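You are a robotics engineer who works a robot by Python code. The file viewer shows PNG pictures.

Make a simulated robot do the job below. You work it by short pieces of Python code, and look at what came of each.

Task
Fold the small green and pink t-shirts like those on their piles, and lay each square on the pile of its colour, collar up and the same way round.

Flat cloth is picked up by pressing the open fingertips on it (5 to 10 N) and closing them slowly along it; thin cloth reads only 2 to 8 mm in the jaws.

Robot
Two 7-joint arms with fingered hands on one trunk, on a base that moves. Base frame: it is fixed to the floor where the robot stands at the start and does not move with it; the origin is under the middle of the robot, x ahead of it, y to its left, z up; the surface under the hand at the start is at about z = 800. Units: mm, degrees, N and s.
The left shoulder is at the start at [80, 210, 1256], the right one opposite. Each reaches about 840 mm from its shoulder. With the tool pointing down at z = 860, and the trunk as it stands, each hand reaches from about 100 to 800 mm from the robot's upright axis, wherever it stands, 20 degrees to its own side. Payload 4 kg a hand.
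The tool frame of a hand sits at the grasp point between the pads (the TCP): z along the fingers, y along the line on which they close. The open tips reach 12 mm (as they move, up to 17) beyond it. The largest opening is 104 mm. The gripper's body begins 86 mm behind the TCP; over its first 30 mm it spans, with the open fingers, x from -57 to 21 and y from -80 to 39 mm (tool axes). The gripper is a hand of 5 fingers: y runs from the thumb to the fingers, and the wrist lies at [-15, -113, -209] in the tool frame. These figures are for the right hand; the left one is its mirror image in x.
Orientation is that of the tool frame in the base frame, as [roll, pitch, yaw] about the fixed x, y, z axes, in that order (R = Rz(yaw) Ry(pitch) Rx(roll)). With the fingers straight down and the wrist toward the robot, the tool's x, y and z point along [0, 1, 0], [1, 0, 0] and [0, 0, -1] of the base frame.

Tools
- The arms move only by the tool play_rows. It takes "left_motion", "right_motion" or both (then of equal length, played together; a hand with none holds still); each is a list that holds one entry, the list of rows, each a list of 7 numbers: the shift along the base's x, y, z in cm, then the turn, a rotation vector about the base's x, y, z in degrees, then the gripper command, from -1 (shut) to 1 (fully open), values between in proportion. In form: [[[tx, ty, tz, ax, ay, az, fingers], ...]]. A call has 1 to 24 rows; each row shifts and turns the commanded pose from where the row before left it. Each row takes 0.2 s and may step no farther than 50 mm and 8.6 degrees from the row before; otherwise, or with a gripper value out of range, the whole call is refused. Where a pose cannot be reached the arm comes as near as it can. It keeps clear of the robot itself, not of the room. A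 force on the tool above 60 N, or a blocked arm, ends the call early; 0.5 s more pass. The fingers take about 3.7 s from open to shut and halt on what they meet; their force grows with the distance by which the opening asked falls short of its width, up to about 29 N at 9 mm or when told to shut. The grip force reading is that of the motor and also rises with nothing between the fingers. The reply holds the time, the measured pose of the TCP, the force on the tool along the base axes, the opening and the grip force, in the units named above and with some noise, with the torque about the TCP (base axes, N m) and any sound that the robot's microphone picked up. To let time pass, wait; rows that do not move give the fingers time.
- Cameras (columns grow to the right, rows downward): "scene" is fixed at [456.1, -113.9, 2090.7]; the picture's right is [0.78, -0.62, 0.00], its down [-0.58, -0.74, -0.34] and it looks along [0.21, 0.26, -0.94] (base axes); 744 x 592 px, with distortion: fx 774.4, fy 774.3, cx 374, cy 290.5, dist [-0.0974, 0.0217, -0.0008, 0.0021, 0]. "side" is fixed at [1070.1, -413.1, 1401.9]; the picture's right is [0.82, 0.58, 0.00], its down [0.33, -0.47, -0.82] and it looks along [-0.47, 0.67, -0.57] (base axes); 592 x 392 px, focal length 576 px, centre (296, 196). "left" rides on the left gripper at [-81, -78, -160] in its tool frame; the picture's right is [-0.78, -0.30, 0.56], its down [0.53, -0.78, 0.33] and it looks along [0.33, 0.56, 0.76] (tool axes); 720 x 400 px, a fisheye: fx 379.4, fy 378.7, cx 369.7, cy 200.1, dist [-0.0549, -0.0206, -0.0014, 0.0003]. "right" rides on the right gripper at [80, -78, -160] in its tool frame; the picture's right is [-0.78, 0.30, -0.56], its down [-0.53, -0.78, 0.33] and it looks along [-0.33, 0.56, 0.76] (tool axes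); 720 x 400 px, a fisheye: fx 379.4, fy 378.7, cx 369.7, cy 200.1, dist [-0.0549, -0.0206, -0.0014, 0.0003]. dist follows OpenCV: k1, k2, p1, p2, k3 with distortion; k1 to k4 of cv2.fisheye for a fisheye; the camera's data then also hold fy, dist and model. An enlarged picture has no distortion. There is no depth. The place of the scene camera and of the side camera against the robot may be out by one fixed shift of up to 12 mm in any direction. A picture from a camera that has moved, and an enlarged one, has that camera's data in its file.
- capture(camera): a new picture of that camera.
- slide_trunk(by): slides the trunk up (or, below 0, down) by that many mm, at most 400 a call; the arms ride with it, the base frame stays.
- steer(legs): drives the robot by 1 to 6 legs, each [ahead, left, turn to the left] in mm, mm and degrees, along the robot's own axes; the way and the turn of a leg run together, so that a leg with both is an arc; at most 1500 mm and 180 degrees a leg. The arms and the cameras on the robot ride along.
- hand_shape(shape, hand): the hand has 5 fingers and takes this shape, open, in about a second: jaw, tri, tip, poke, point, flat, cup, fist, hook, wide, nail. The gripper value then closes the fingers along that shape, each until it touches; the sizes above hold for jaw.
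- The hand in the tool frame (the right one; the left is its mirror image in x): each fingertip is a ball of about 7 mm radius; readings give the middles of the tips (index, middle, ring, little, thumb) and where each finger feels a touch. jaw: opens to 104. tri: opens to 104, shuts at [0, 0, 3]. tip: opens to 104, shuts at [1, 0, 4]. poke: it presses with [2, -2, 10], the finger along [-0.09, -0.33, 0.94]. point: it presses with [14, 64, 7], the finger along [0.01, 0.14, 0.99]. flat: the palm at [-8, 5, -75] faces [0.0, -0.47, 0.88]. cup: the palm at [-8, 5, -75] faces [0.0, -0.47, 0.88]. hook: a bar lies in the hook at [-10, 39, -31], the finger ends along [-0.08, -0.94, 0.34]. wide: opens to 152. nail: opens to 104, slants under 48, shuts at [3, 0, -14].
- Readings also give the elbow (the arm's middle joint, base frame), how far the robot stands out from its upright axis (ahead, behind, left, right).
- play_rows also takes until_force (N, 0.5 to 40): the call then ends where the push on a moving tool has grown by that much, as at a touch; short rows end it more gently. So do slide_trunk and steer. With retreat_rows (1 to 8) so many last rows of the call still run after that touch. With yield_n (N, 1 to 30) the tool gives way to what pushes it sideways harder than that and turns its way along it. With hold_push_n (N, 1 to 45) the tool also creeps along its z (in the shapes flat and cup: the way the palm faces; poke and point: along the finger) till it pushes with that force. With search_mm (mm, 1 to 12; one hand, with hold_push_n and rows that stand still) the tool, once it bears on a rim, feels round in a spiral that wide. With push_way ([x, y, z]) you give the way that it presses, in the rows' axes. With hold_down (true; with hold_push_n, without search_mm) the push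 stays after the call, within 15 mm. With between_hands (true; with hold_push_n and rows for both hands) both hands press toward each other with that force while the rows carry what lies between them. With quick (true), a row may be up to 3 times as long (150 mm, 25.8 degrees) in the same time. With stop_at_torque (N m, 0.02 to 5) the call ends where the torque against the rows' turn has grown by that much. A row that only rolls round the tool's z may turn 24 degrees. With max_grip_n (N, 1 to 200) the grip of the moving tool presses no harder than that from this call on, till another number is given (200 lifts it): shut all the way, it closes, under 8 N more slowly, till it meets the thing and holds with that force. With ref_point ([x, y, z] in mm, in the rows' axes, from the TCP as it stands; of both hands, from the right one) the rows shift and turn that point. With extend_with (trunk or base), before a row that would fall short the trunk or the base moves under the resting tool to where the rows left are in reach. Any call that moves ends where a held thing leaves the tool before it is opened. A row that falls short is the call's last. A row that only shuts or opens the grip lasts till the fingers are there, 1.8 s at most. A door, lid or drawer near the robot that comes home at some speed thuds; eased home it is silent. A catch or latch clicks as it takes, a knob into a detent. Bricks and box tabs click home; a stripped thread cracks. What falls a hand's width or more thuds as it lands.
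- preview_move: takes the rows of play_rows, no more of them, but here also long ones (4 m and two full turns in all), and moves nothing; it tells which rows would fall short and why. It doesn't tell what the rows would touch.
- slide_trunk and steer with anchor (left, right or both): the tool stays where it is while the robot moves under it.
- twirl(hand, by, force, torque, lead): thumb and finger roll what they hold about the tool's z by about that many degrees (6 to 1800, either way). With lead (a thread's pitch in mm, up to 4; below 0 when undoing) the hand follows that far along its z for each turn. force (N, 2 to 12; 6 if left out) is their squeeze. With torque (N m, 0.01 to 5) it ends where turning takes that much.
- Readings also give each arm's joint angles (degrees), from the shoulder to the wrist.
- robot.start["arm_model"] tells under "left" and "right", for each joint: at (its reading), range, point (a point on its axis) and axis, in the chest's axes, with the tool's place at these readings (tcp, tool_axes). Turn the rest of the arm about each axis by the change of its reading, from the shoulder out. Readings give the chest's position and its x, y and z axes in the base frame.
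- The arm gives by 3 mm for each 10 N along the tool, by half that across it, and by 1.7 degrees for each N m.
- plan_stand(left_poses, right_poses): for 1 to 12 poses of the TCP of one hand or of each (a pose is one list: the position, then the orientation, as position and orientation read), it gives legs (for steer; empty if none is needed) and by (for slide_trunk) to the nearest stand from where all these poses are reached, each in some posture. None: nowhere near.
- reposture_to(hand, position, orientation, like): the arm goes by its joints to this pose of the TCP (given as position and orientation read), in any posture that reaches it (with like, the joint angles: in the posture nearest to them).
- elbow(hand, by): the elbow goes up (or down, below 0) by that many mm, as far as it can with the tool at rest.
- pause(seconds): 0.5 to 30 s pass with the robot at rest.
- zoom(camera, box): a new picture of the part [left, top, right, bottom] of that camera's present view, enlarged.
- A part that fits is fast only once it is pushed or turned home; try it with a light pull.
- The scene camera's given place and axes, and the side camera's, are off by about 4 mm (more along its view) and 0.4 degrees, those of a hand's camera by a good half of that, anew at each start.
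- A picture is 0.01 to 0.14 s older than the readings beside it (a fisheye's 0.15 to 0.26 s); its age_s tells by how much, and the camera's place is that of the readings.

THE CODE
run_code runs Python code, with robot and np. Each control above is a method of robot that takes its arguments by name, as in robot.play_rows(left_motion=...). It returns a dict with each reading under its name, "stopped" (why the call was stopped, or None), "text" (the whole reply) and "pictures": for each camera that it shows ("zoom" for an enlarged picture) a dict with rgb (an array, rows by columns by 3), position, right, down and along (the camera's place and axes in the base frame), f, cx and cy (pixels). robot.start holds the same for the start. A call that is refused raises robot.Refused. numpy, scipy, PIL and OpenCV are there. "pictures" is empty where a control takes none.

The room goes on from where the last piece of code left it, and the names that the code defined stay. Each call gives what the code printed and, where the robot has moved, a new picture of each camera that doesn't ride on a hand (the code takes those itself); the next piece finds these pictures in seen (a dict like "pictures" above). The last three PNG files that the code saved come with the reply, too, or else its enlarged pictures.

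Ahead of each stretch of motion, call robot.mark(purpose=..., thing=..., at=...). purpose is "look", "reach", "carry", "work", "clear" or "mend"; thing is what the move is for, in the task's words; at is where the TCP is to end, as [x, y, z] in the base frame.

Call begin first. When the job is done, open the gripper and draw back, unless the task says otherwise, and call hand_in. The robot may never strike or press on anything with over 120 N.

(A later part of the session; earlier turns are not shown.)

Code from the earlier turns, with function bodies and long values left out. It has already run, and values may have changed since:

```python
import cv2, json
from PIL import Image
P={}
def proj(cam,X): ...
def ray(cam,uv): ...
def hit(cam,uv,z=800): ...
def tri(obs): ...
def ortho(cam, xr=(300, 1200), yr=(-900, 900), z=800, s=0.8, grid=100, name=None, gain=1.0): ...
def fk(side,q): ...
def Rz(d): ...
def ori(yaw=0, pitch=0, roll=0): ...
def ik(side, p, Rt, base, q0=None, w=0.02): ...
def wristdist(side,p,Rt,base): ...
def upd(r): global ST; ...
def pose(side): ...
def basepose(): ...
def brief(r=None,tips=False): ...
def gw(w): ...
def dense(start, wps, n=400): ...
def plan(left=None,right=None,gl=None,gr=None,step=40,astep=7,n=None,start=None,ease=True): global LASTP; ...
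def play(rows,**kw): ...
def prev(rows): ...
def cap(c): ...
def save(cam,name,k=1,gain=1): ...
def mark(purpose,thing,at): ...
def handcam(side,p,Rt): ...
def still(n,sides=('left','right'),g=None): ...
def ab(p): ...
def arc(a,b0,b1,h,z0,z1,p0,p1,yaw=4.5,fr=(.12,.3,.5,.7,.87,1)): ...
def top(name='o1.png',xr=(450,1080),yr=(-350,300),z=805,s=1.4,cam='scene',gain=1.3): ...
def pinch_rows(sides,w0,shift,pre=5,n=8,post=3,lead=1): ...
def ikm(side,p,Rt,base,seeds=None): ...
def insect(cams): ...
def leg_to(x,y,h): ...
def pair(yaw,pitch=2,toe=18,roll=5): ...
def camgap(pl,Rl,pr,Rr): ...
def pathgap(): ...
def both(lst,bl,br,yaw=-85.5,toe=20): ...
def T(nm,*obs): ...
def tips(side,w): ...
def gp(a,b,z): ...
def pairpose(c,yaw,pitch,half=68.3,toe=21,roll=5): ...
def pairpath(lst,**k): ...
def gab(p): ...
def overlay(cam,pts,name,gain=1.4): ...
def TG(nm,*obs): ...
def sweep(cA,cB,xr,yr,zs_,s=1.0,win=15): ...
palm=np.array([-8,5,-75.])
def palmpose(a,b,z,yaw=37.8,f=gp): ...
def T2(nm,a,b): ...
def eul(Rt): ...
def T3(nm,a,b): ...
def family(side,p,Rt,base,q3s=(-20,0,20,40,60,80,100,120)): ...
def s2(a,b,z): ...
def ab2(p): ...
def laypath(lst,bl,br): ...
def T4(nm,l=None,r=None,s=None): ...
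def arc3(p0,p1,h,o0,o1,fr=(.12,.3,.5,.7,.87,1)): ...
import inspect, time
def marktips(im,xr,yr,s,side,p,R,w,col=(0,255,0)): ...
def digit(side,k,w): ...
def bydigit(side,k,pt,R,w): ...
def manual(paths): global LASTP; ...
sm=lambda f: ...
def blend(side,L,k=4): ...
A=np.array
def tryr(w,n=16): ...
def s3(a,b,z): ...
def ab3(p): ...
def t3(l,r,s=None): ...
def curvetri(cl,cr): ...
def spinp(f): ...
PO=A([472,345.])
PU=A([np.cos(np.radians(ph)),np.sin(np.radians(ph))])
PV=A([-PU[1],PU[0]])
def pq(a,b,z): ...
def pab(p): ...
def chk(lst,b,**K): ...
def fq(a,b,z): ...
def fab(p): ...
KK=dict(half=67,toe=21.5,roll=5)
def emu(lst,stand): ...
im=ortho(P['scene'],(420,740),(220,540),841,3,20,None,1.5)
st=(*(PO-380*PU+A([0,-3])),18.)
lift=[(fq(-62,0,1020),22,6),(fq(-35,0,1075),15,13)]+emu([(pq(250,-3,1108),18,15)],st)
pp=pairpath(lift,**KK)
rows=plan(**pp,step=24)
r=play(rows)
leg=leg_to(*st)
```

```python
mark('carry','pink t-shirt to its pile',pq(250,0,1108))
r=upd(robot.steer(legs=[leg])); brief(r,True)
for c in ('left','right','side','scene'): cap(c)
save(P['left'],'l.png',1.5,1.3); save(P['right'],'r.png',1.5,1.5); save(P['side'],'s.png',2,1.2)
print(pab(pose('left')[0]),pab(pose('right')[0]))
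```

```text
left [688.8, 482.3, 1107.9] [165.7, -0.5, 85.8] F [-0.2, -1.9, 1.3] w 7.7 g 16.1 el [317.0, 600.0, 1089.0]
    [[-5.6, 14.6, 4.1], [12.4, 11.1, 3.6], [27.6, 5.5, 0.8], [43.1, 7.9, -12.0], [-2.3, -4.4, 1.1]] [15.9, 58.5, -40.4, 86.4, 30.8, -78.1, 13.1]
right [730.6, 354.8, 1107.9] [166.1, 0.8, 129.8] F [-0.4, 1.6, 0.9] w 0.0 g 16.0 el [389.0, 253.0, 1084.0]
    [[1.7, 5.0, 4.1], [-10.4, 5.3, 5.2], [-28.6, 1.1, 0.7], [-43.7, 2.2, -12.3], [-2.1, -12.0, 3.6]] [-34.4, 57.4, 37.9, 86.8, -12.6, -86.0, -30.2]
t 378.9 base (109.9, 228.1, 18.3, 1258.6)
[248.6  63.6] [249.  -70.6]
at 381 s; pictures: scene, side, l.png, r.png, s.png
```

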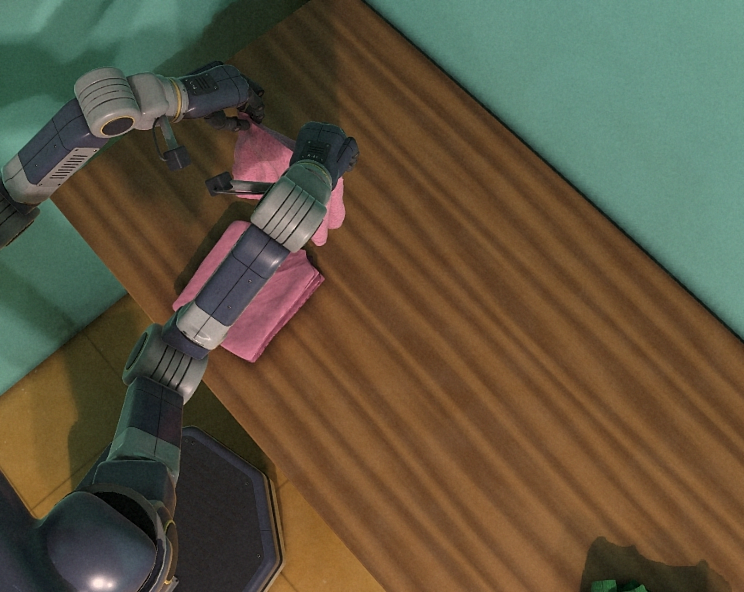

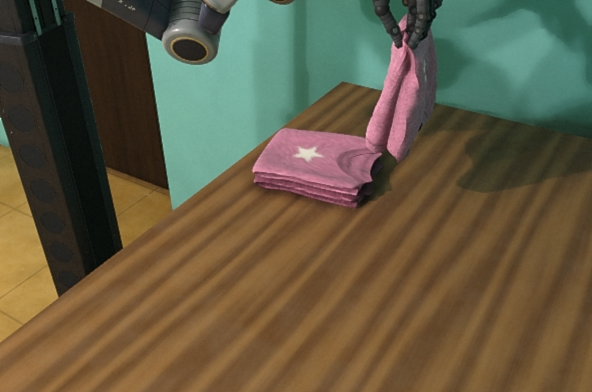

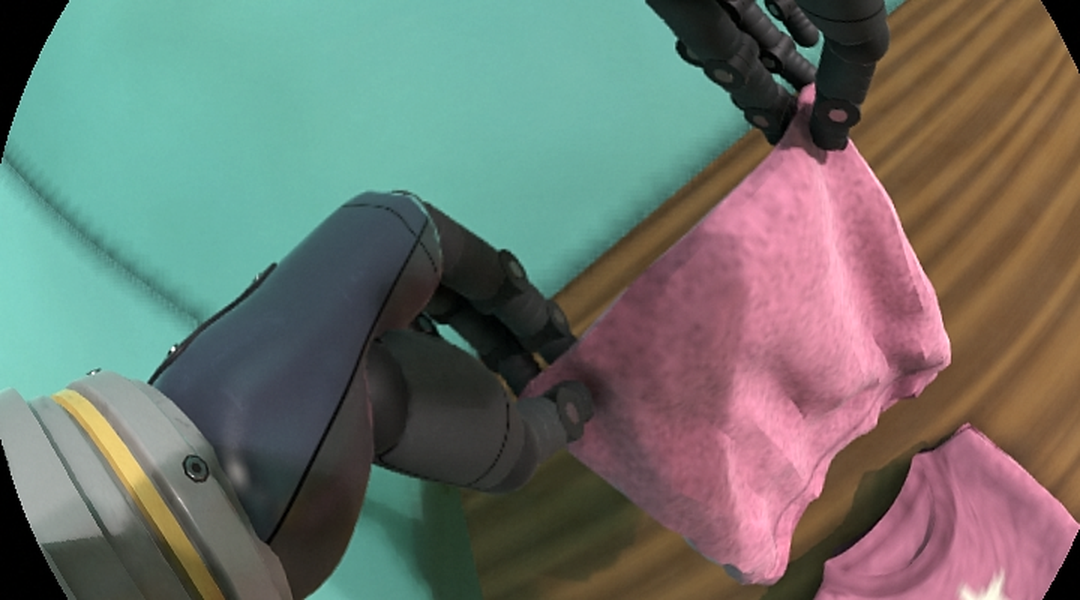

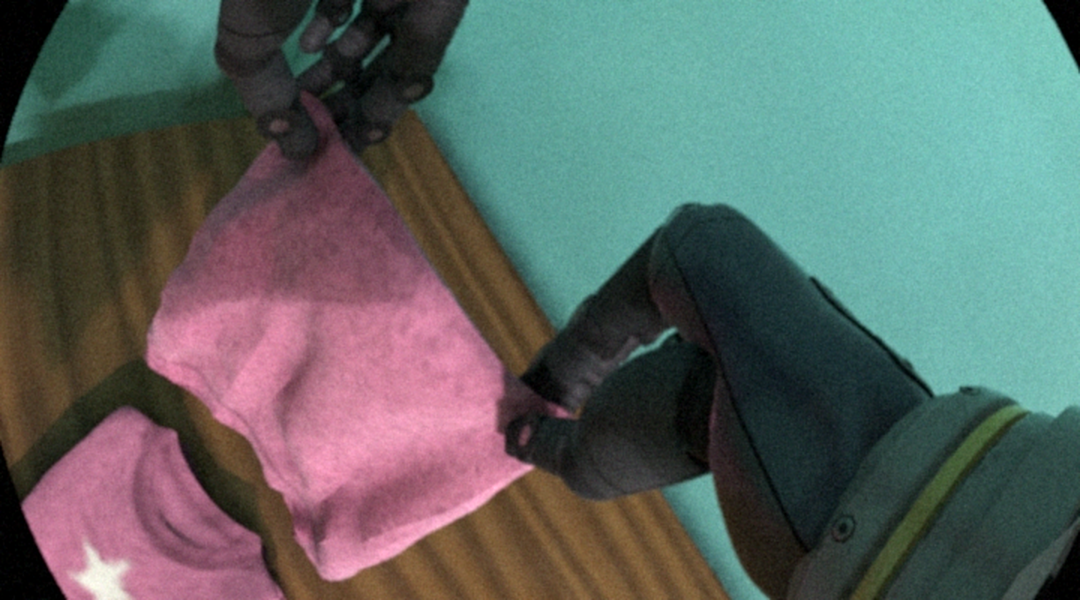

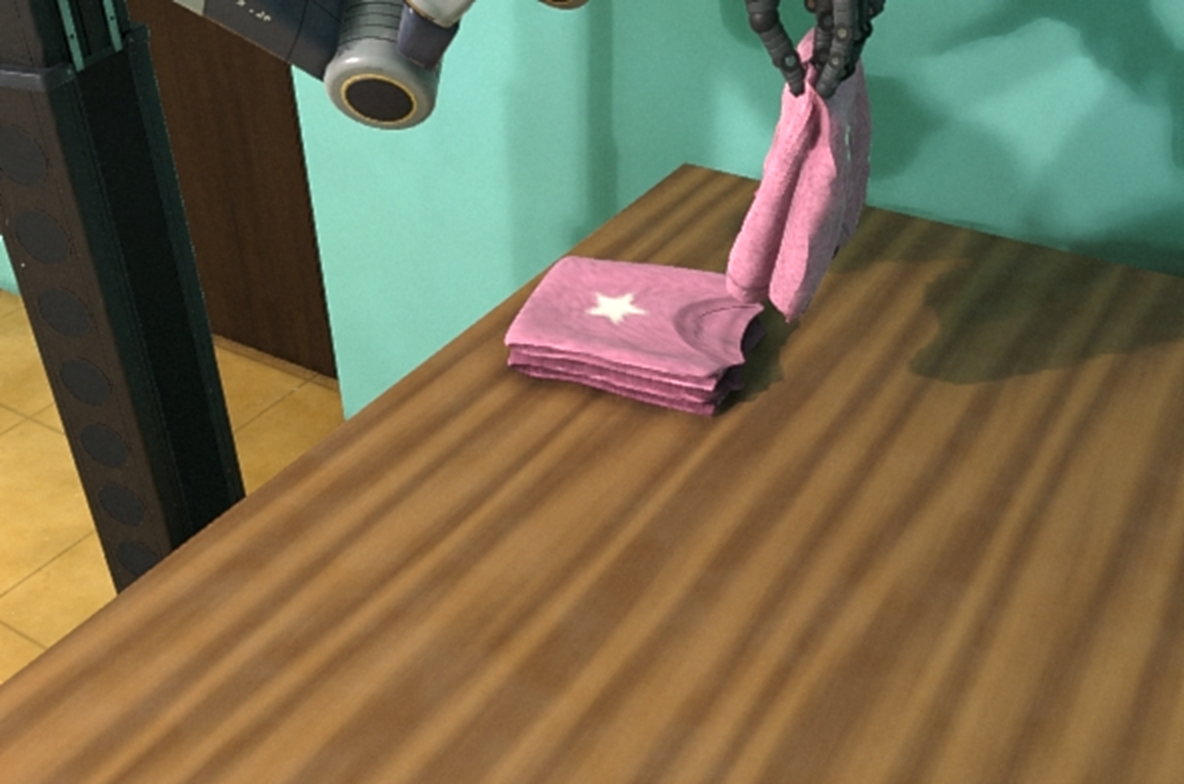

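```python
for nm,l,r_ in(('collar L',(826,560),(175,431)),('collar R',(916,456),(262,537)),('hem left',(772,585),(147,360)),('hem right',(946,364),(335,578))):
    X,res=tri([(P['left'],A(l)/1.5),(P['right'],A(r_)/1.5)]); print(nm,X.round(),pab(X).round(),np.round(res,1))
def pile_ortho(cam,z,s=2.6,gain=1.4,ar=(-50,280),br=(-140,140)):
    W=int((br[1]-br[0])*s);H=int((ar[1]-ar[0])*s)
    B,A_=np.meshgrid(br[1]-(np.arange(W)+.5)/s,ar[1]-(np.arange(H)+.5)/s)
    XY=PO+A_[...,None]*PU+B[...,None]*PV
    uv=proj(cam,np.concatenate([XY,np.full((H,W,1),z)],-1)).astype(np.float32)
    im=np.clip(cv2.remap(np.ascontiguousarray(cam['rgb']),uv[...,0],uv[...,1],cv2.INTER_CUBIC)*float(gain),0,255).astype(np.uint8); ov=im.copy()
    for a in range(0,ar[1],50): v=int((ar[1]-a)*s); cv2.line(ov,(0,v),(W,v),(255,255,255),1); cv2.putText(im,str(a),(2,v-2),0,.4,(255,255,0),1); cv2.putText(ov,str(a),(2,v-2),0,.4,(255,255,0),1)
    for b in range(-100,101,50): u=int((br[1]-b)*s); cv2.line(ov,(u,0),(u,H),(255,255,255),1); cv2.putText(im,str(b),(u+2,12),0,.4,(255,255,0),1); cv2.putText(ov,str(b),(u+2,12),0,.4,(255,255,0),1)
    return cv2.addWeighted(ov,.3,im,.7,0)
Image.fromarray(np.hstack([pile_ortho(P['left'],836),pile_ortho(P['right'],836,gain=1.7)])).save('l.png')
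Image.fromarray(np.hstack([pile_ortho(P['scene'],836),pile_ortho(P['side'],836)])).save('t.png')
z=robot.zoom(camera='side',box=[330,0,470,180]); Image.fromarray(z['pictures']['zoom']['rgb']).save('s.png')
for nm,us,uc in(('chest low R',(396,160),(321,245)),('hem low R',(374,151),(309,236))):
    X,res=tri([(P['side'],us),(P['scene'],uc)]); print(nm,X.round(),pab(X).round(),np.round(res,1))
```

```text
collar L [660. 466. 825.] [216.  57.] [1.8 1.8]
collar R [692. 370. 819.] [217. -45.] [0.3 0.3]
hem left [642. 488. 915.] [206.  83.] [3.1 3.1]
hem right [710. 324. 888.] [220. -94.] [0.9 0.9]
chest low R [717. 353. 891.] [235. -68.] [17.7 17.7]
hem low R [692. 359. 905.] [214. -55.] [2.2 2.2]
at 381 s; pictures: l.png, t.png, s.png
```

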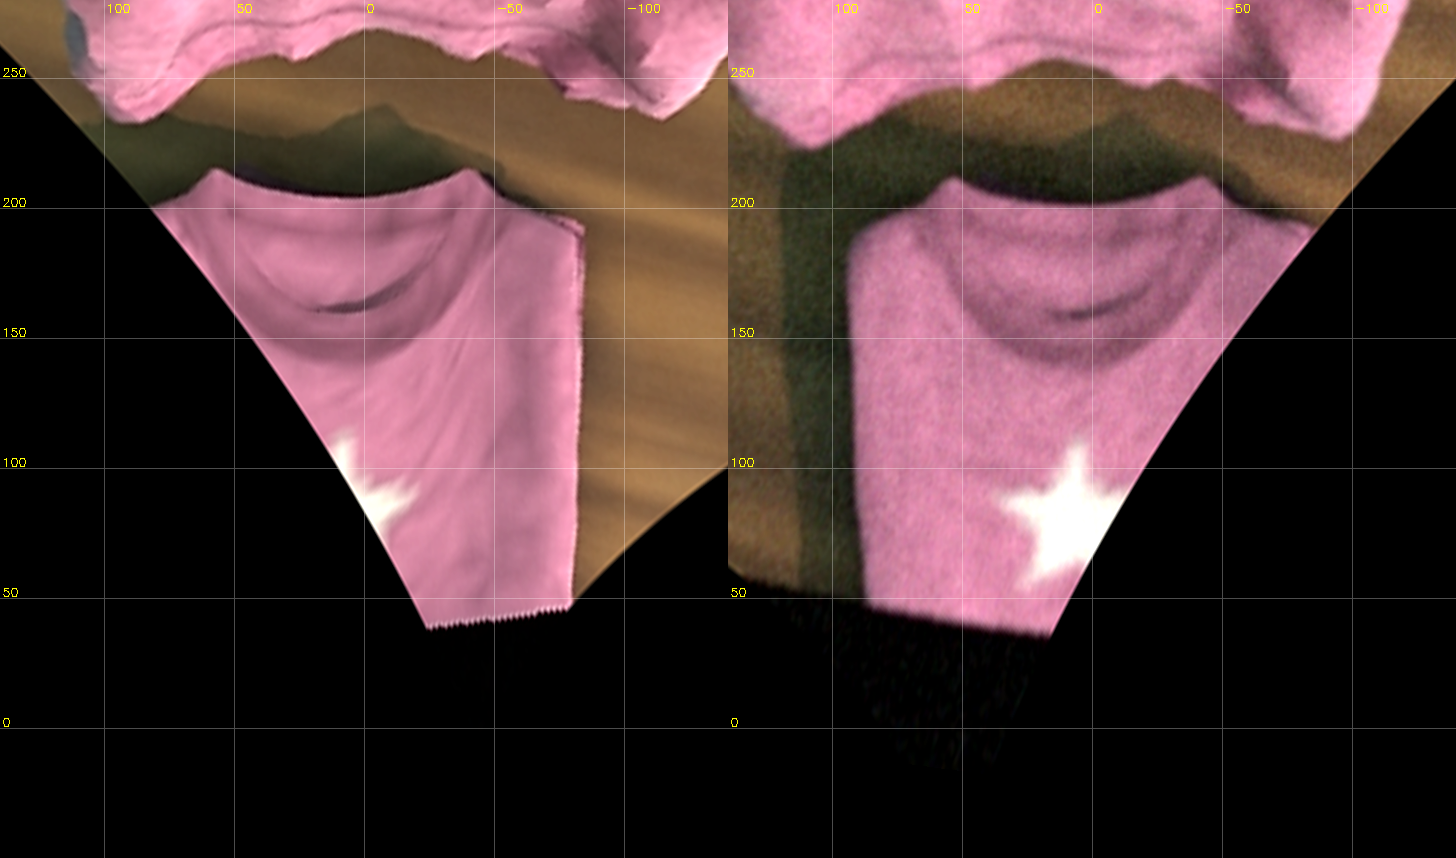

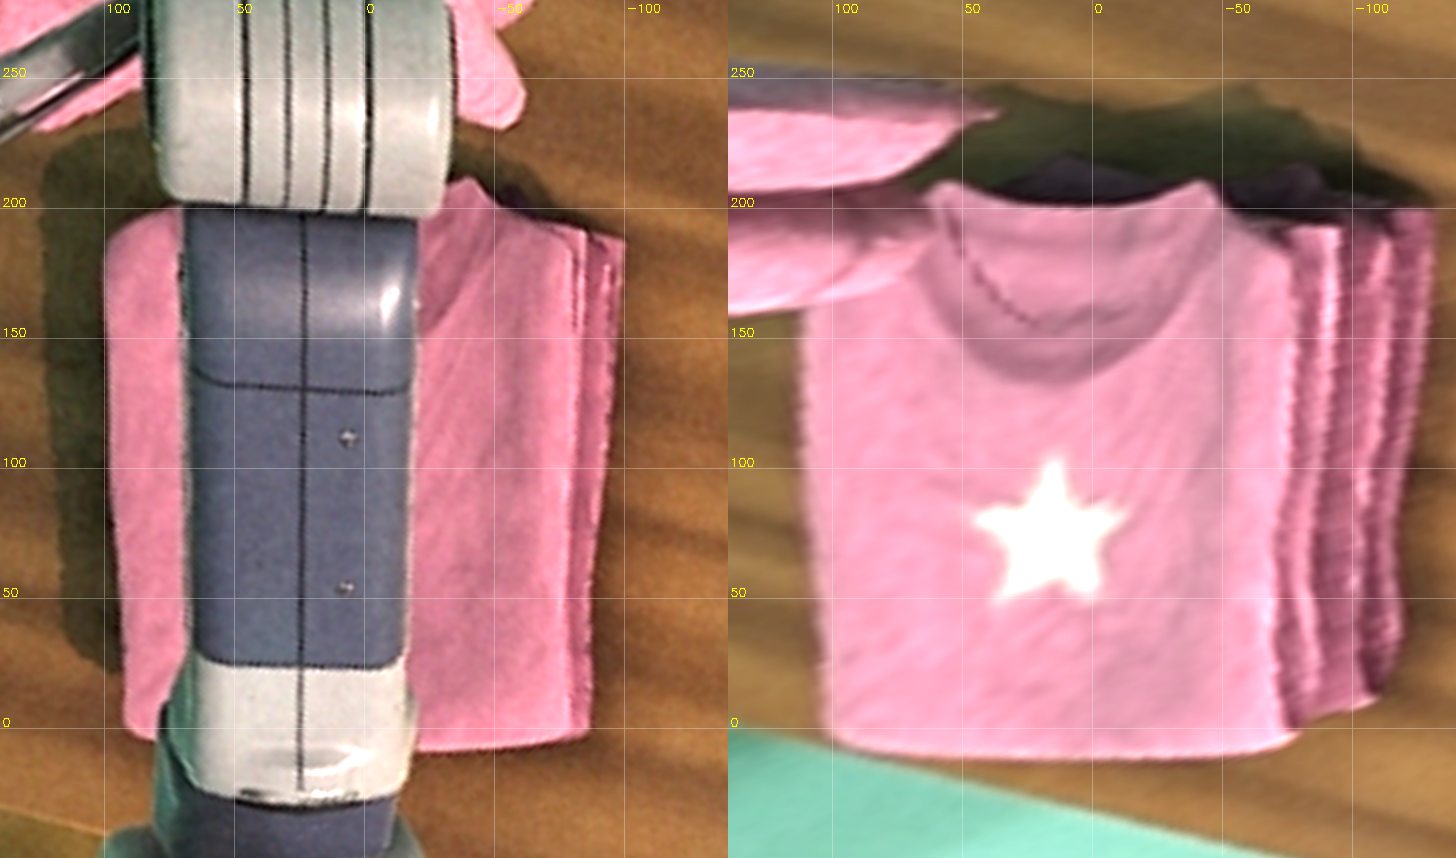

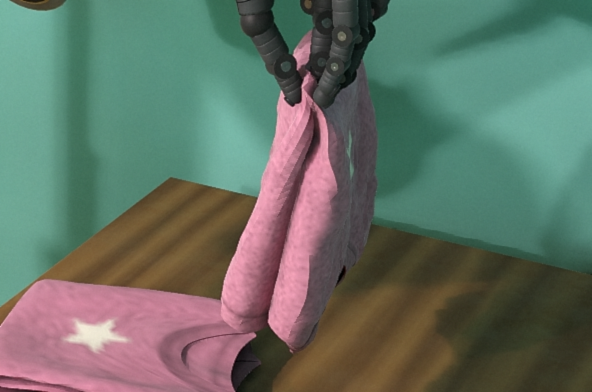

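```python
B0=6
lay1=[(pq(272,B0-3,1075),18,15),(pq(278,B0,1030),18,15),(pq(255,B0,1017),18,16),(pq(210,B0,1015),18,18),(pq(160,B0,1012),18,20),(pq(120,B0,1001),18,22)]
lay2=[(pq(83,B0,978),18,24),(pq(45,B0,938),18,27),(pq(18,B0,897),18,29),(pq(4,B0,867),18,30)]
prev(plan(**pairpath(lay1+lay2,**KK),step=40,ease=False))
pp=pairpath(lay1,**KK); rows=plan(**pp,step=18); print(pathgap())
mark('carry','lay the pink t-shirt on its pile',pq(4,B0,867))
r=play(rows); brief(r,True)
for c in ('left','right','side','scene'): cap(c)
save(P['left'],'l.png',1.5,1.3); save(P['right'],'r.png',1.5,1.5)
z=robot.zoom(camera='side',box=[235,40,435,220]); Image.fromarray(z['pictures']['zoom']['rgb']).save('s.png')
```

```text
11 rows: every row is in reach
left fingertips at the last pose, as now bent (base frame): [[467.0, 408.0, 869.0], [466.0, 426.0, 870.0], [461.0, 442.0, 872.0], [457.0, 456.0, 886.0], [450.0, 413.0, 864.0]]
right fingertips at the last pose, as now bent (base frame): [[499.0, 293.0, 865.0], [508.0, 284.0, 866.0], [514.0, 267.0, 869.0], [518.0, 253.0, 883.0], [490.0, 280.0, 858.0]]
67.27844952251455
left [563.9, 451.0, 1001.6] [159.8, -3.3, 86.3] F [-0.4, 0.5, 1.2] w 7.7 g 15.9 el [158.0, 520.0, 969.0]
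    [[-5.6, 14.6, 4.1], [12.4, 11.1, 3.6], [27.6, 5.5, 0.8], [43.1, 7.9, -12.0], [-2.3, -4.4, 1.1]] [31.5, 17.3, -52.6, 116.4, 7.8, -69.2, 4.8]
right [604.9, 323.6, 1001.6] [159.7, 3.3, 129.9] F [1.8, 1.0, 0.2] w 0.0 g 16.1 el [255.0, 119.0, 965.0]
    [[1.7, 5.0, 4.1], [-10.4, 5.3, 5.2], [-28.6, 1.1, 0.7], [-43.7, 2.2, -12.3], [-2.1, -12.0, 3.6]] [-56.1, 15.4, 44.5, 116.2, 0.0, -70.3, -16.7]
t 384.3 base (109.9, 228.0, 18.3, 1258.4)
at 385 s; pictures: scene, side, l.png, r.png, s.png
```

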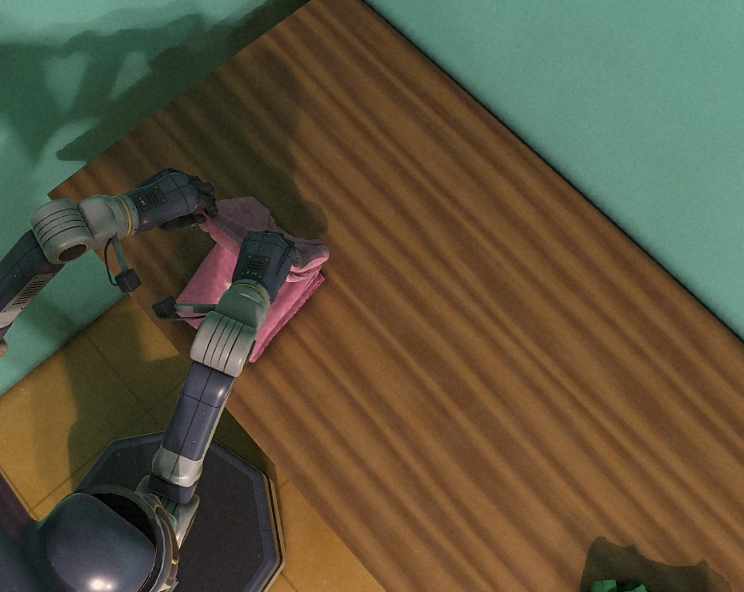

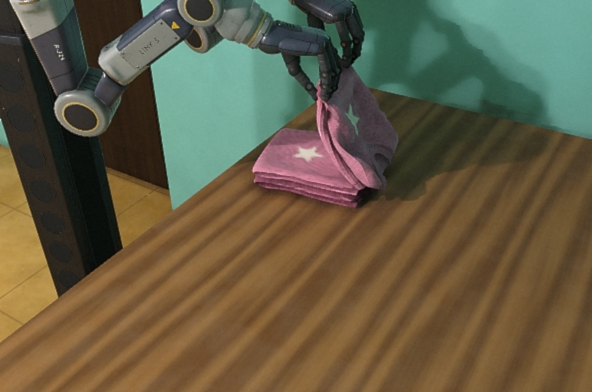

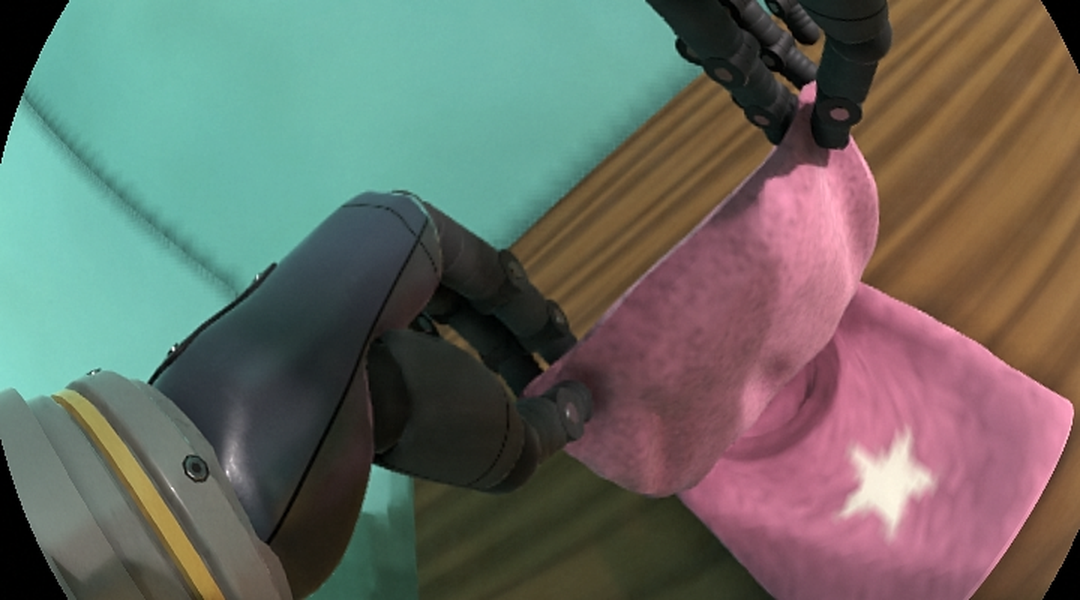

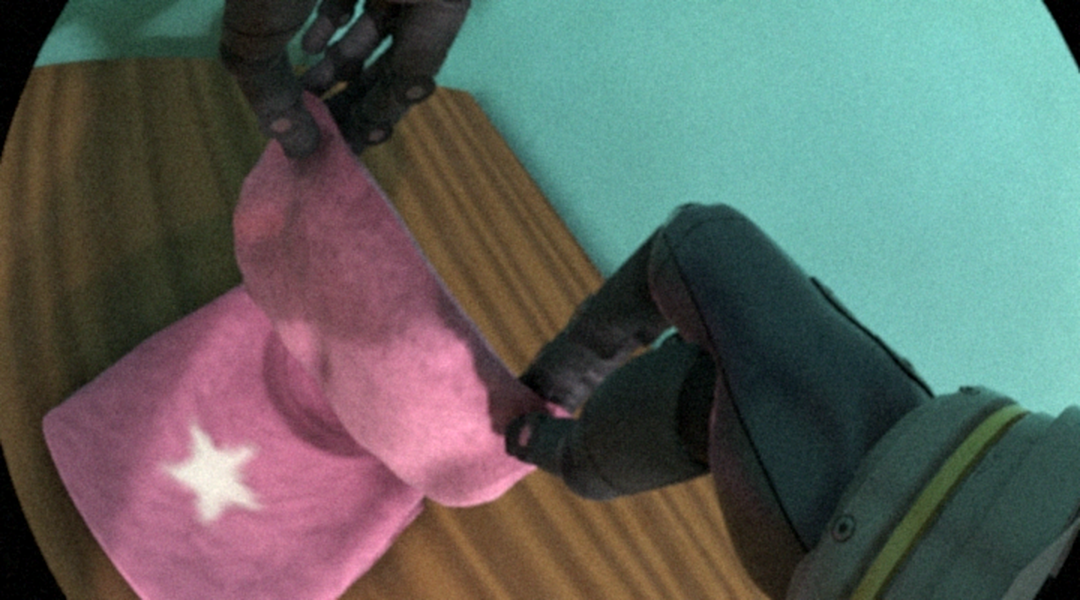

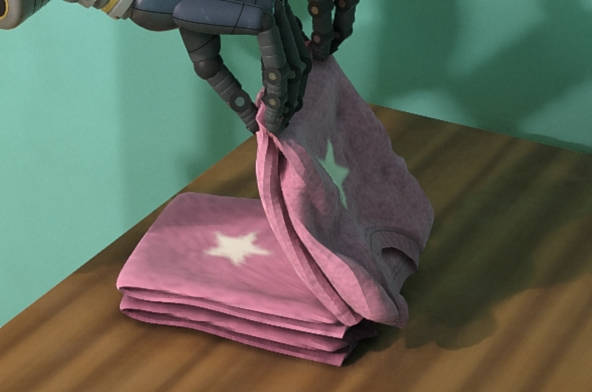

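```python
Image.fromarray(np.hstack([pile_ortho(P['left'],834),pile_ortho(P['right'],834,gain=1.7)])).save('l.png')
X,res=tri([(P['left'],A([905,429])/1.5),(P['right'],A([256,446])/1.5)]); print(X,pab(X),res)
Image.fromarray(pile_ortho(P['scene'],845)).save('t.png')
```

```text
[532.  360.5 919.4] [61.9 -3.8] [np.float64(6.037341243841136), np.float64(6.037341243841224)]
at 385 s; pictures: l.png, t.png
```

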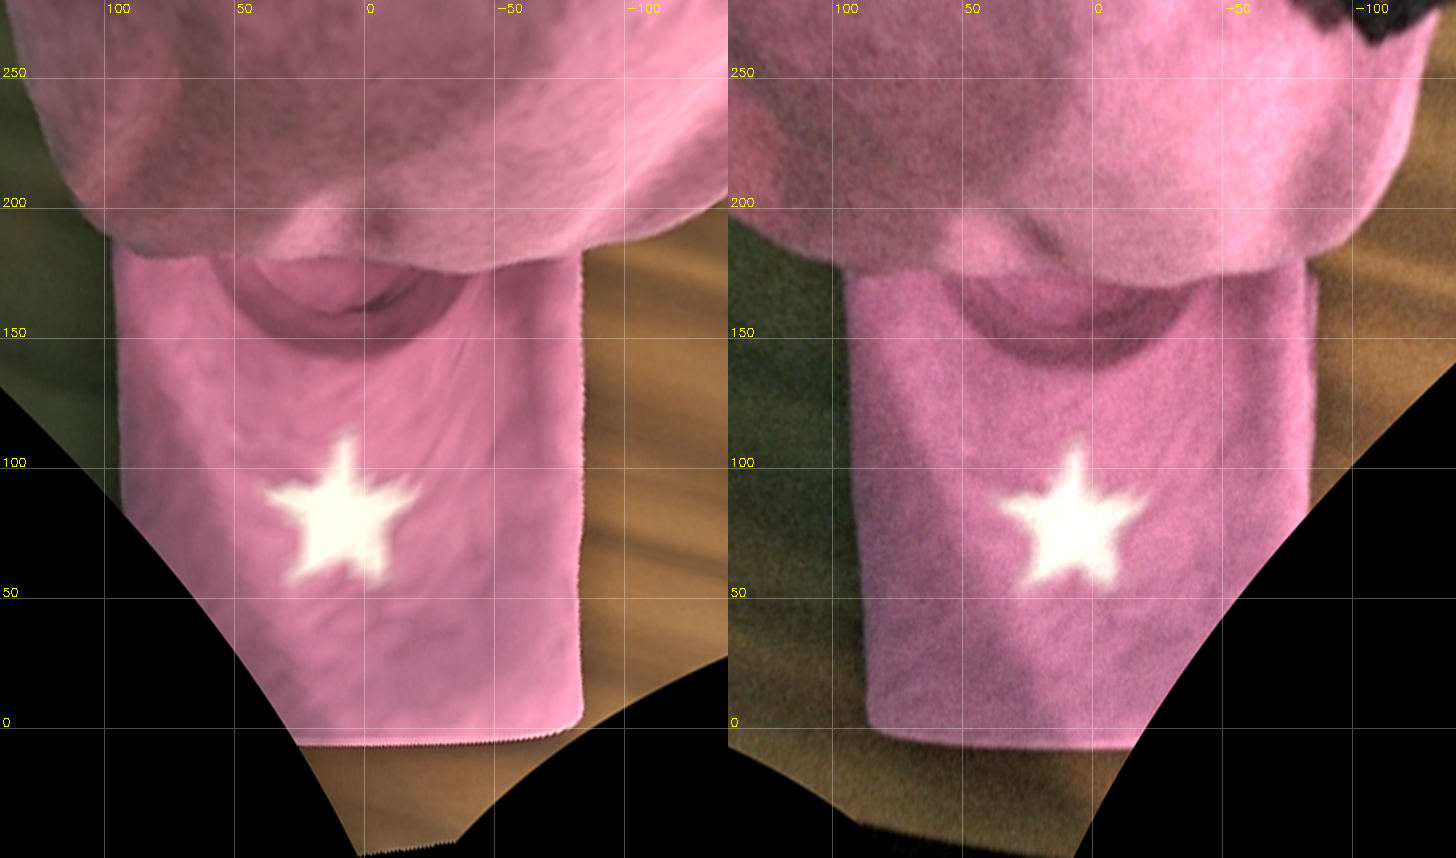

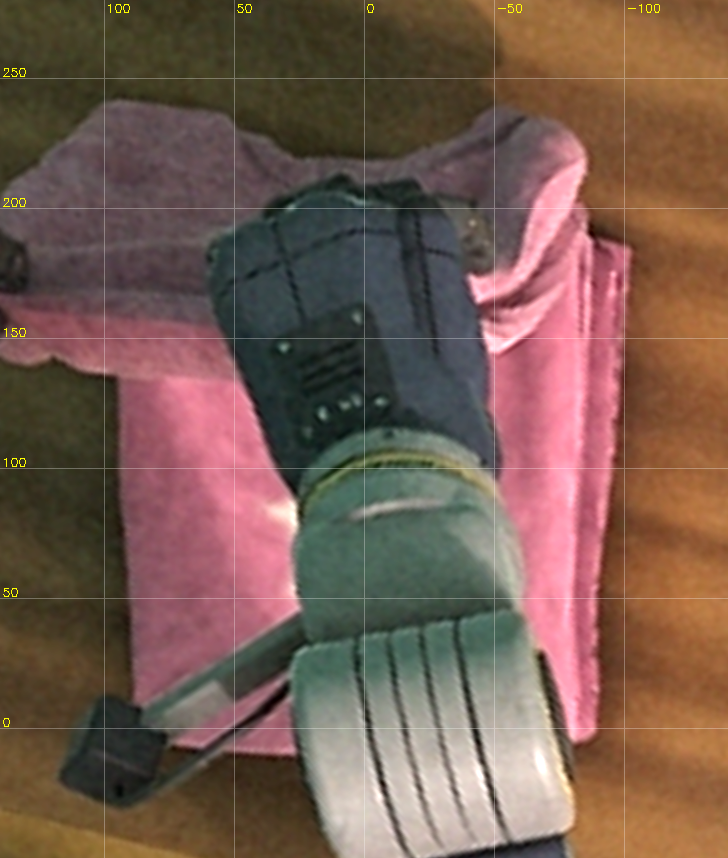

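```python
lay2=[(pq(83,5,979),18,24),(pq(45,4.5,940),18,27),(pq(18,4,899),18,29),(pq(5,4,868),18,30)]
pp=pairpath(lay2,**KK); rows=plan(**pp,step=18); prev(rows); print(pathgap())
mark('carry','lay the pink t-shirt on its pile',pq(5,4,868))
r=play(rows); brief(r,True)
for c in ('left','right','side','scene'): cap(c)
Image.fromarray(np.hstack([pile_ortho(P['left'],852),pile_ortho(P['right'],852,gain=1.6)])).save('l.png')
Image.fromarray(pile_ortho(P['scene'],852)).save('t.png')
z=robot.zoom(camera='side',box=[220,80,420,230]); Image.fromarray(z['pictures']['zoom']['rgb']).save('s.png')
```

```text
12 rows: every row is in reach
left fingertips at the last pose, as now bent (base frame): [[468.0, 407.0, 870.0], [467.0, 425.0, 871.0], [462.0, 441.0, 873.0], [458.0, 455.0, 886.0], [451.0, 412.0, 865.0]]
right fingertips at the last pose, as now bent (base frame): [[500.0, 292.0, 866.0], [509.0, 283.0, 867.0], [515.0, 266.0, 870.0], [520.0, 252.0, 883.0], [492.0, 279.0, 858.0]]
66.26161016812497
left [453.5, 413.9, 867.8] [152.2, -6.1, 86.8] F [0.5, -0.7, -0.5] w 7.7 g 16.4 el [-35.0, 350.0, 1021.0]
    [[-5.6, 14.6, 4.1], [12.4, 11.1, 3.6], [27.6, 5.5, 0.8], [43.1, 7.9, -12.0], [-2.3, -4.4, 1.1]] [17.1, -34.2, -23.6, 114.2, 23.0, -22.1, -46.8]
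right [495.1, 286.4, 868.0] [151.9, 5.8, 129.2] F [1.1, 1.1, 2.6] w 0.0 g 15.4 el [195.0, -103.0, 1007.0]
    [[1.7, 5.0, 4.1], [-10.4, 5.3, 5.2], [-28.6, 1.1, 0.7], [-43.7, 2.2, -12.3], [-2.1, -12.0, 3.6]] [-53.3, -29.3, 12.0, 113.7, -41.0, -30.3, 46.8]
t 387.3 base (109.9, 228.0, 18.3, 1258.7)
at 387 s; pictures: scene, side, l.png, t.png, s.png
```

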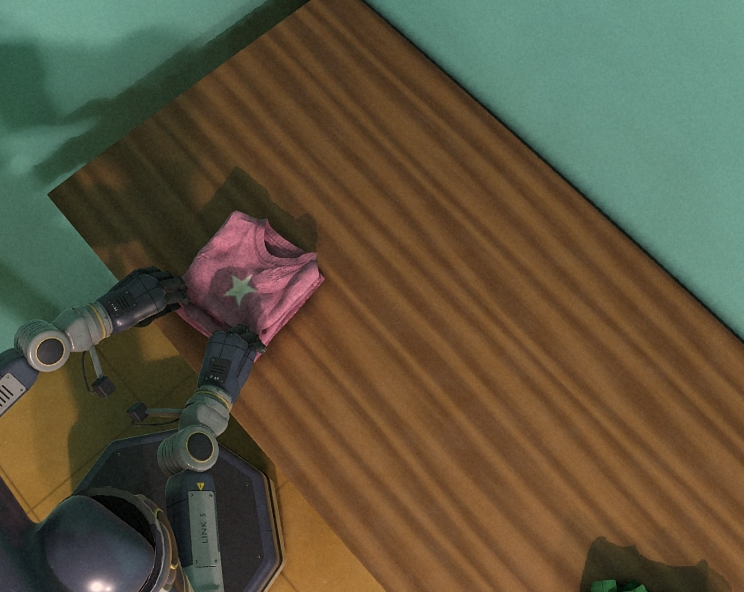

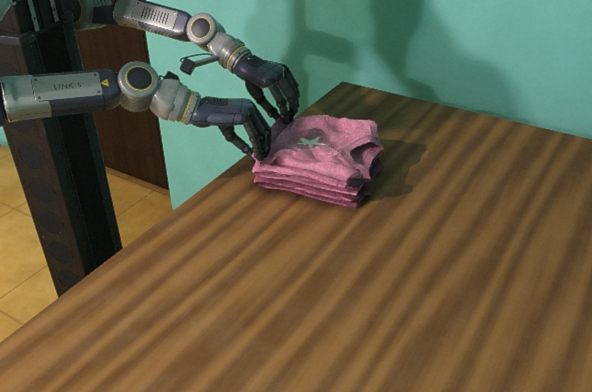

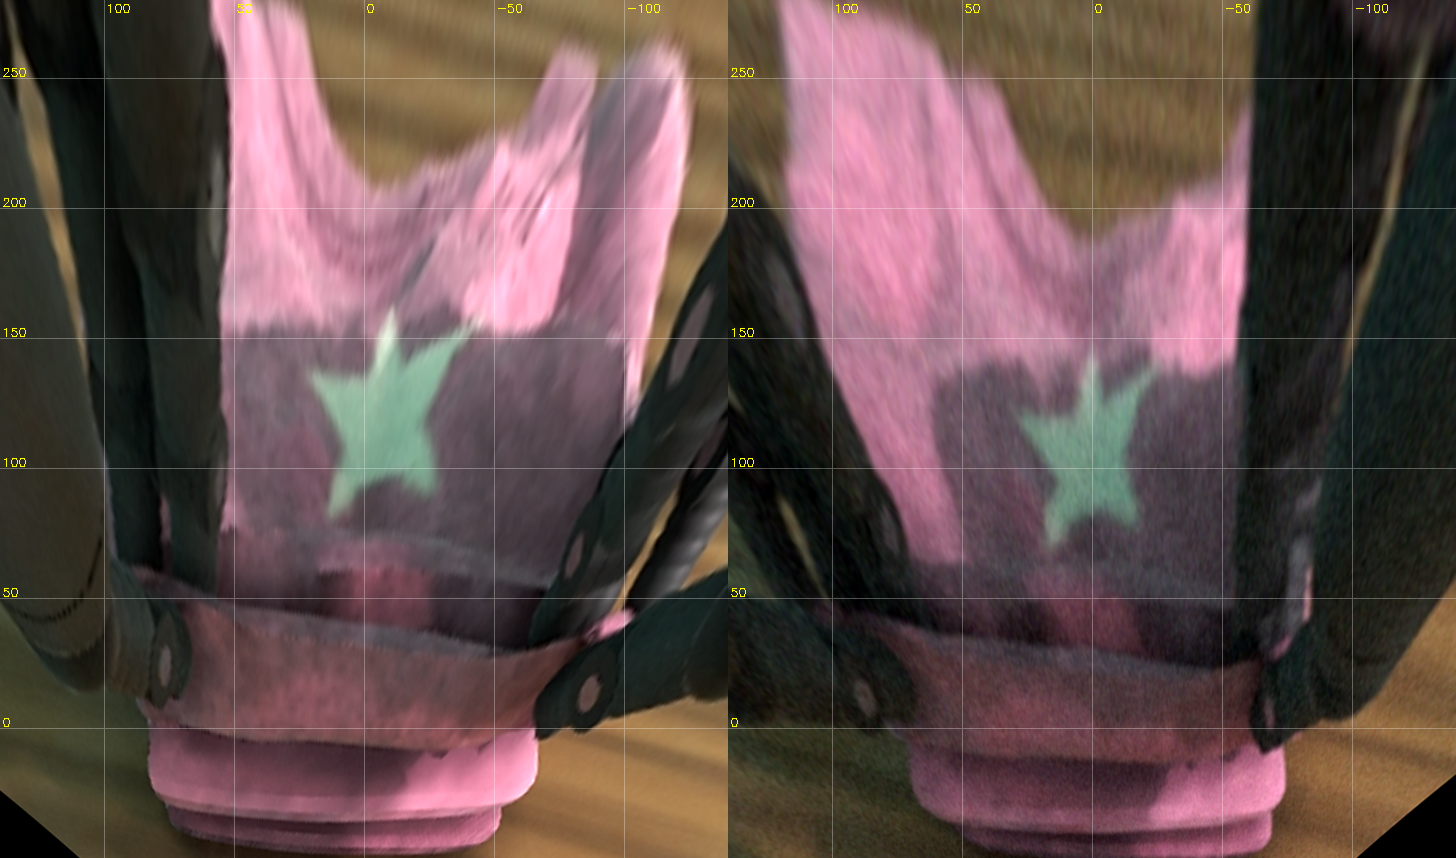

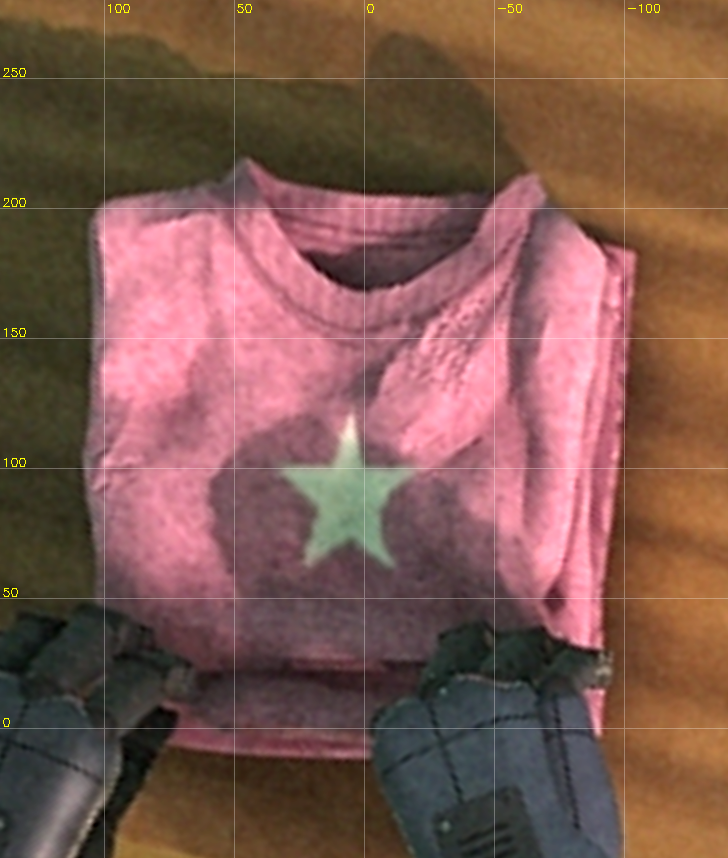

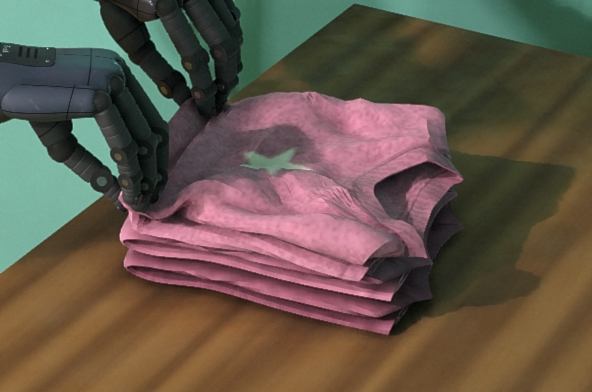

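```python
prof=[(3,868,30,None),(0,868,30,10),(-4,868,30,16),(-8,868,29,22),(-13,868,28,28),(-19,869,27,33),(-25,870,26,36),(-31,873,25,36),(-36,880,24,36),(-39,892,22,36),(-40,908,20,36),(-40,920,18,36),(-40,926,17,36)]
Ll=[];Lr=[]
for a,z,pt,w in prof:
    (ql,Ql),(qr,Qr)=pairpose(pq(a,4,z),18,pt,half=67+max(0,z-870)*.25,toe=21.5,roll=5); g=-1.0 if w is None else gw(w)
    Ll.append((ql,Ql,g));Lr.append((qr,Qr,g))
rows=manual({'left':Ll,'right':Lr}); prev(rows); print(pathgap())
mark('clear','let go of the pink t-shirt',Ll[-1][0])
r=play(rows); brief(r,True)
for c in ('left','right','side','scene'): cap(c)
save(P['left'],'l.png',1.5,1.3)
Image.fromarray(pile_ortho(P['scene'],862,gain=1.5)).save('t.png')
z=robot.zoom(camera='side',box=[220,80,420,230]); Image.fromarray(z['pictures']['zoom']['rgb']).save('s.png')
```

```text
13 rows: every row is in reach
left fingertips at the last pose, as now bent (base frame): [[423.0, 406.0, 926.0], [422.0, 424.0, 926.0], [416.0, 441.0, 927.0], [416.0, 456.0, 941.0], [405.0, 412.0, 924.0]]
right fingertips at the last pose, as now bent (base frame): [[462.0, 265.0, 922.0], [472.0, 256.0, 922.0], [478.0, 239.0, 925.0], [485.0, 226.0, 938.0], [452.0, 251.0, 918.0]]
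67.30111310966167
left [408.6, 412.9, 926.3] [164.0, -1.5, 86.0] F [-2.7, 0.9, 1.2] w 33.4 g 0.1 el [-32.0, 331.0, 1028.0]
    [[-6.4, 24.7, 4.3], [11.0, 25.4, 4.1], [28.2, 25.8, 0.1], [43.0, 27.5, -11.9], [0.5, -25.8, 2.7]] [22.9, -36.4, -29.5, 132.7, 5.9, -51.0, -30.9]
right [458.7, 259.2, 925.2] [164.2, 1.4, 130.0] F [1.1, 0.5, -1.4] w 35.5 g 0.0 el [215.0, -117.0, 1012.0]
    [[6.4, 24.3, 4.7], [-11.2, 24.9, 4.1], [-27.6, 24.9, 0.2], [-42.8, 27.0, -12.1], [-0.1, -26.5, 2.8]] [-62.2, -31.3, 21.7, 132.2, -13.2, -55.1, 28.7]
t 390.9 base (109.9, 228.0, 18.3, 1258.7)
at 391 s; pictures: scene, side, l.png, t.png, s.png
```

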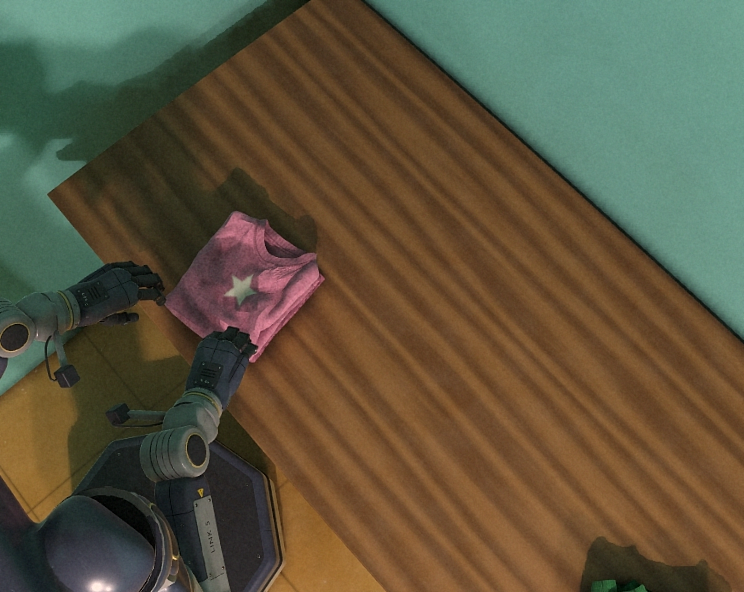

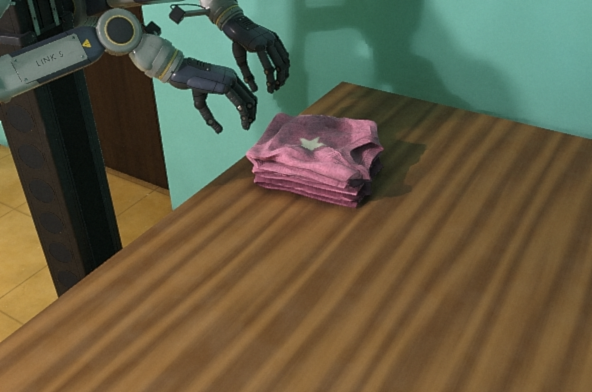

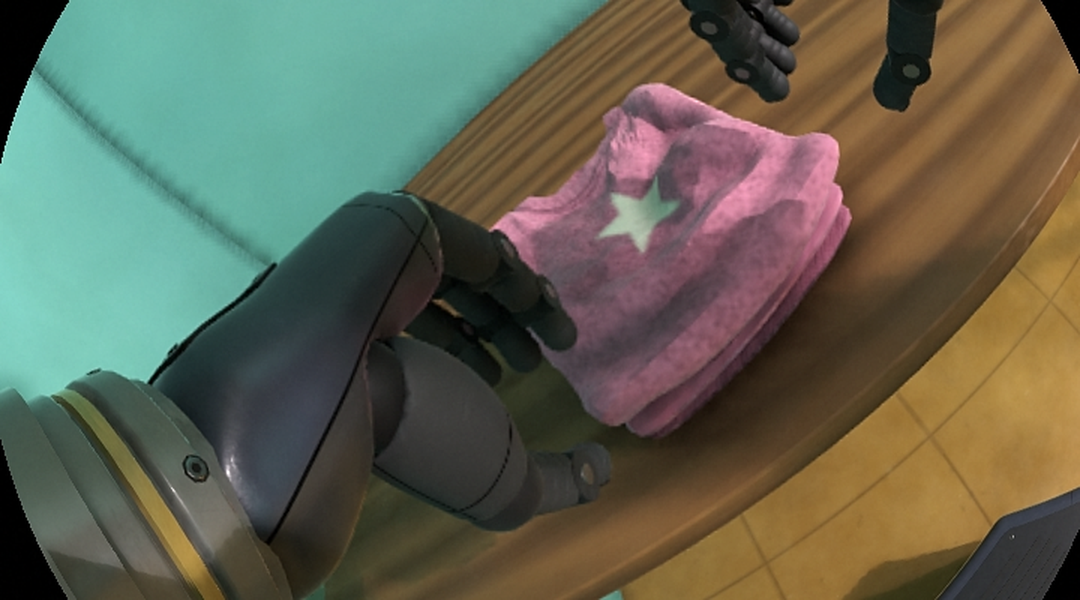

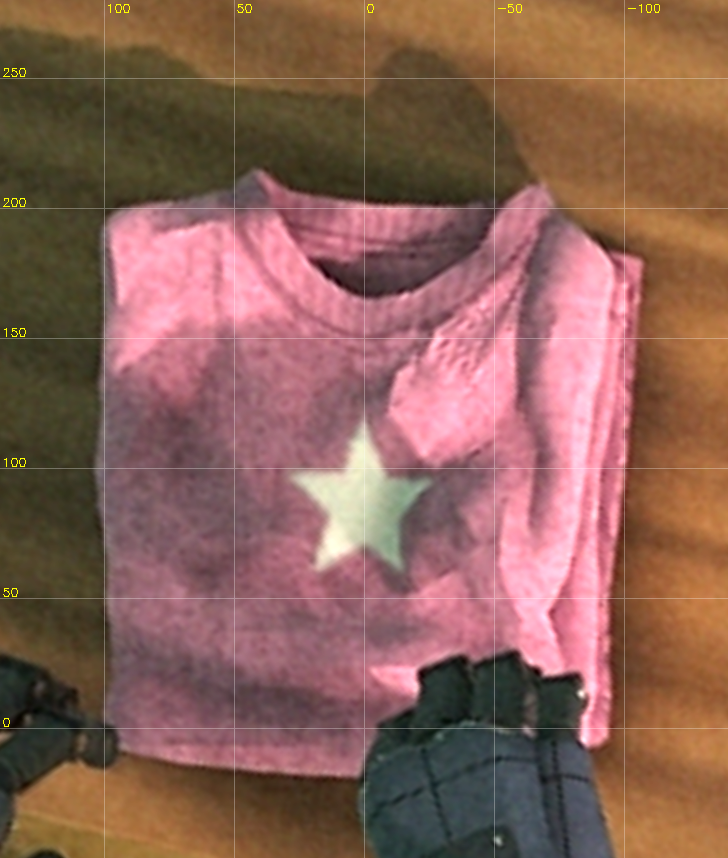

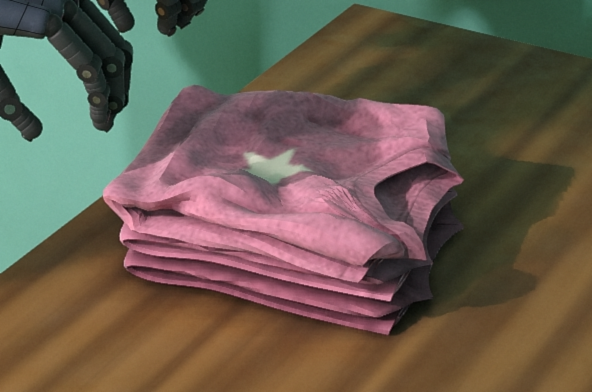

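```python
zc=robot.zoom(camera='scene',box=[150,190,340,370])['pictures']['zoom']; Image.fromarray(np.clip(zc['rgb']*1.5,0,255).astype(np.uint8)).save('t.png')
zs=robot.zoom(camera='side',box=[235,100,395,220])['pictures']['zoom']; Image.fromarray(np.clip(zs['rgb']*1.25,0,255).astype(np.uint8)).save('s.png')
save(P['right'],'r.png',1.5,1.6)
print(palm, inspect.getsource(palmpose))
```

```text
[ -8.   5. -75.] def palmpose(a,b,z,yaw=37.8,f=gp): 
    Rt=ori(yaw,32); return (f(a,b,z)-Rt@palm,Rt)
at 391 s; pictures: t.png, s.png, r.png
```

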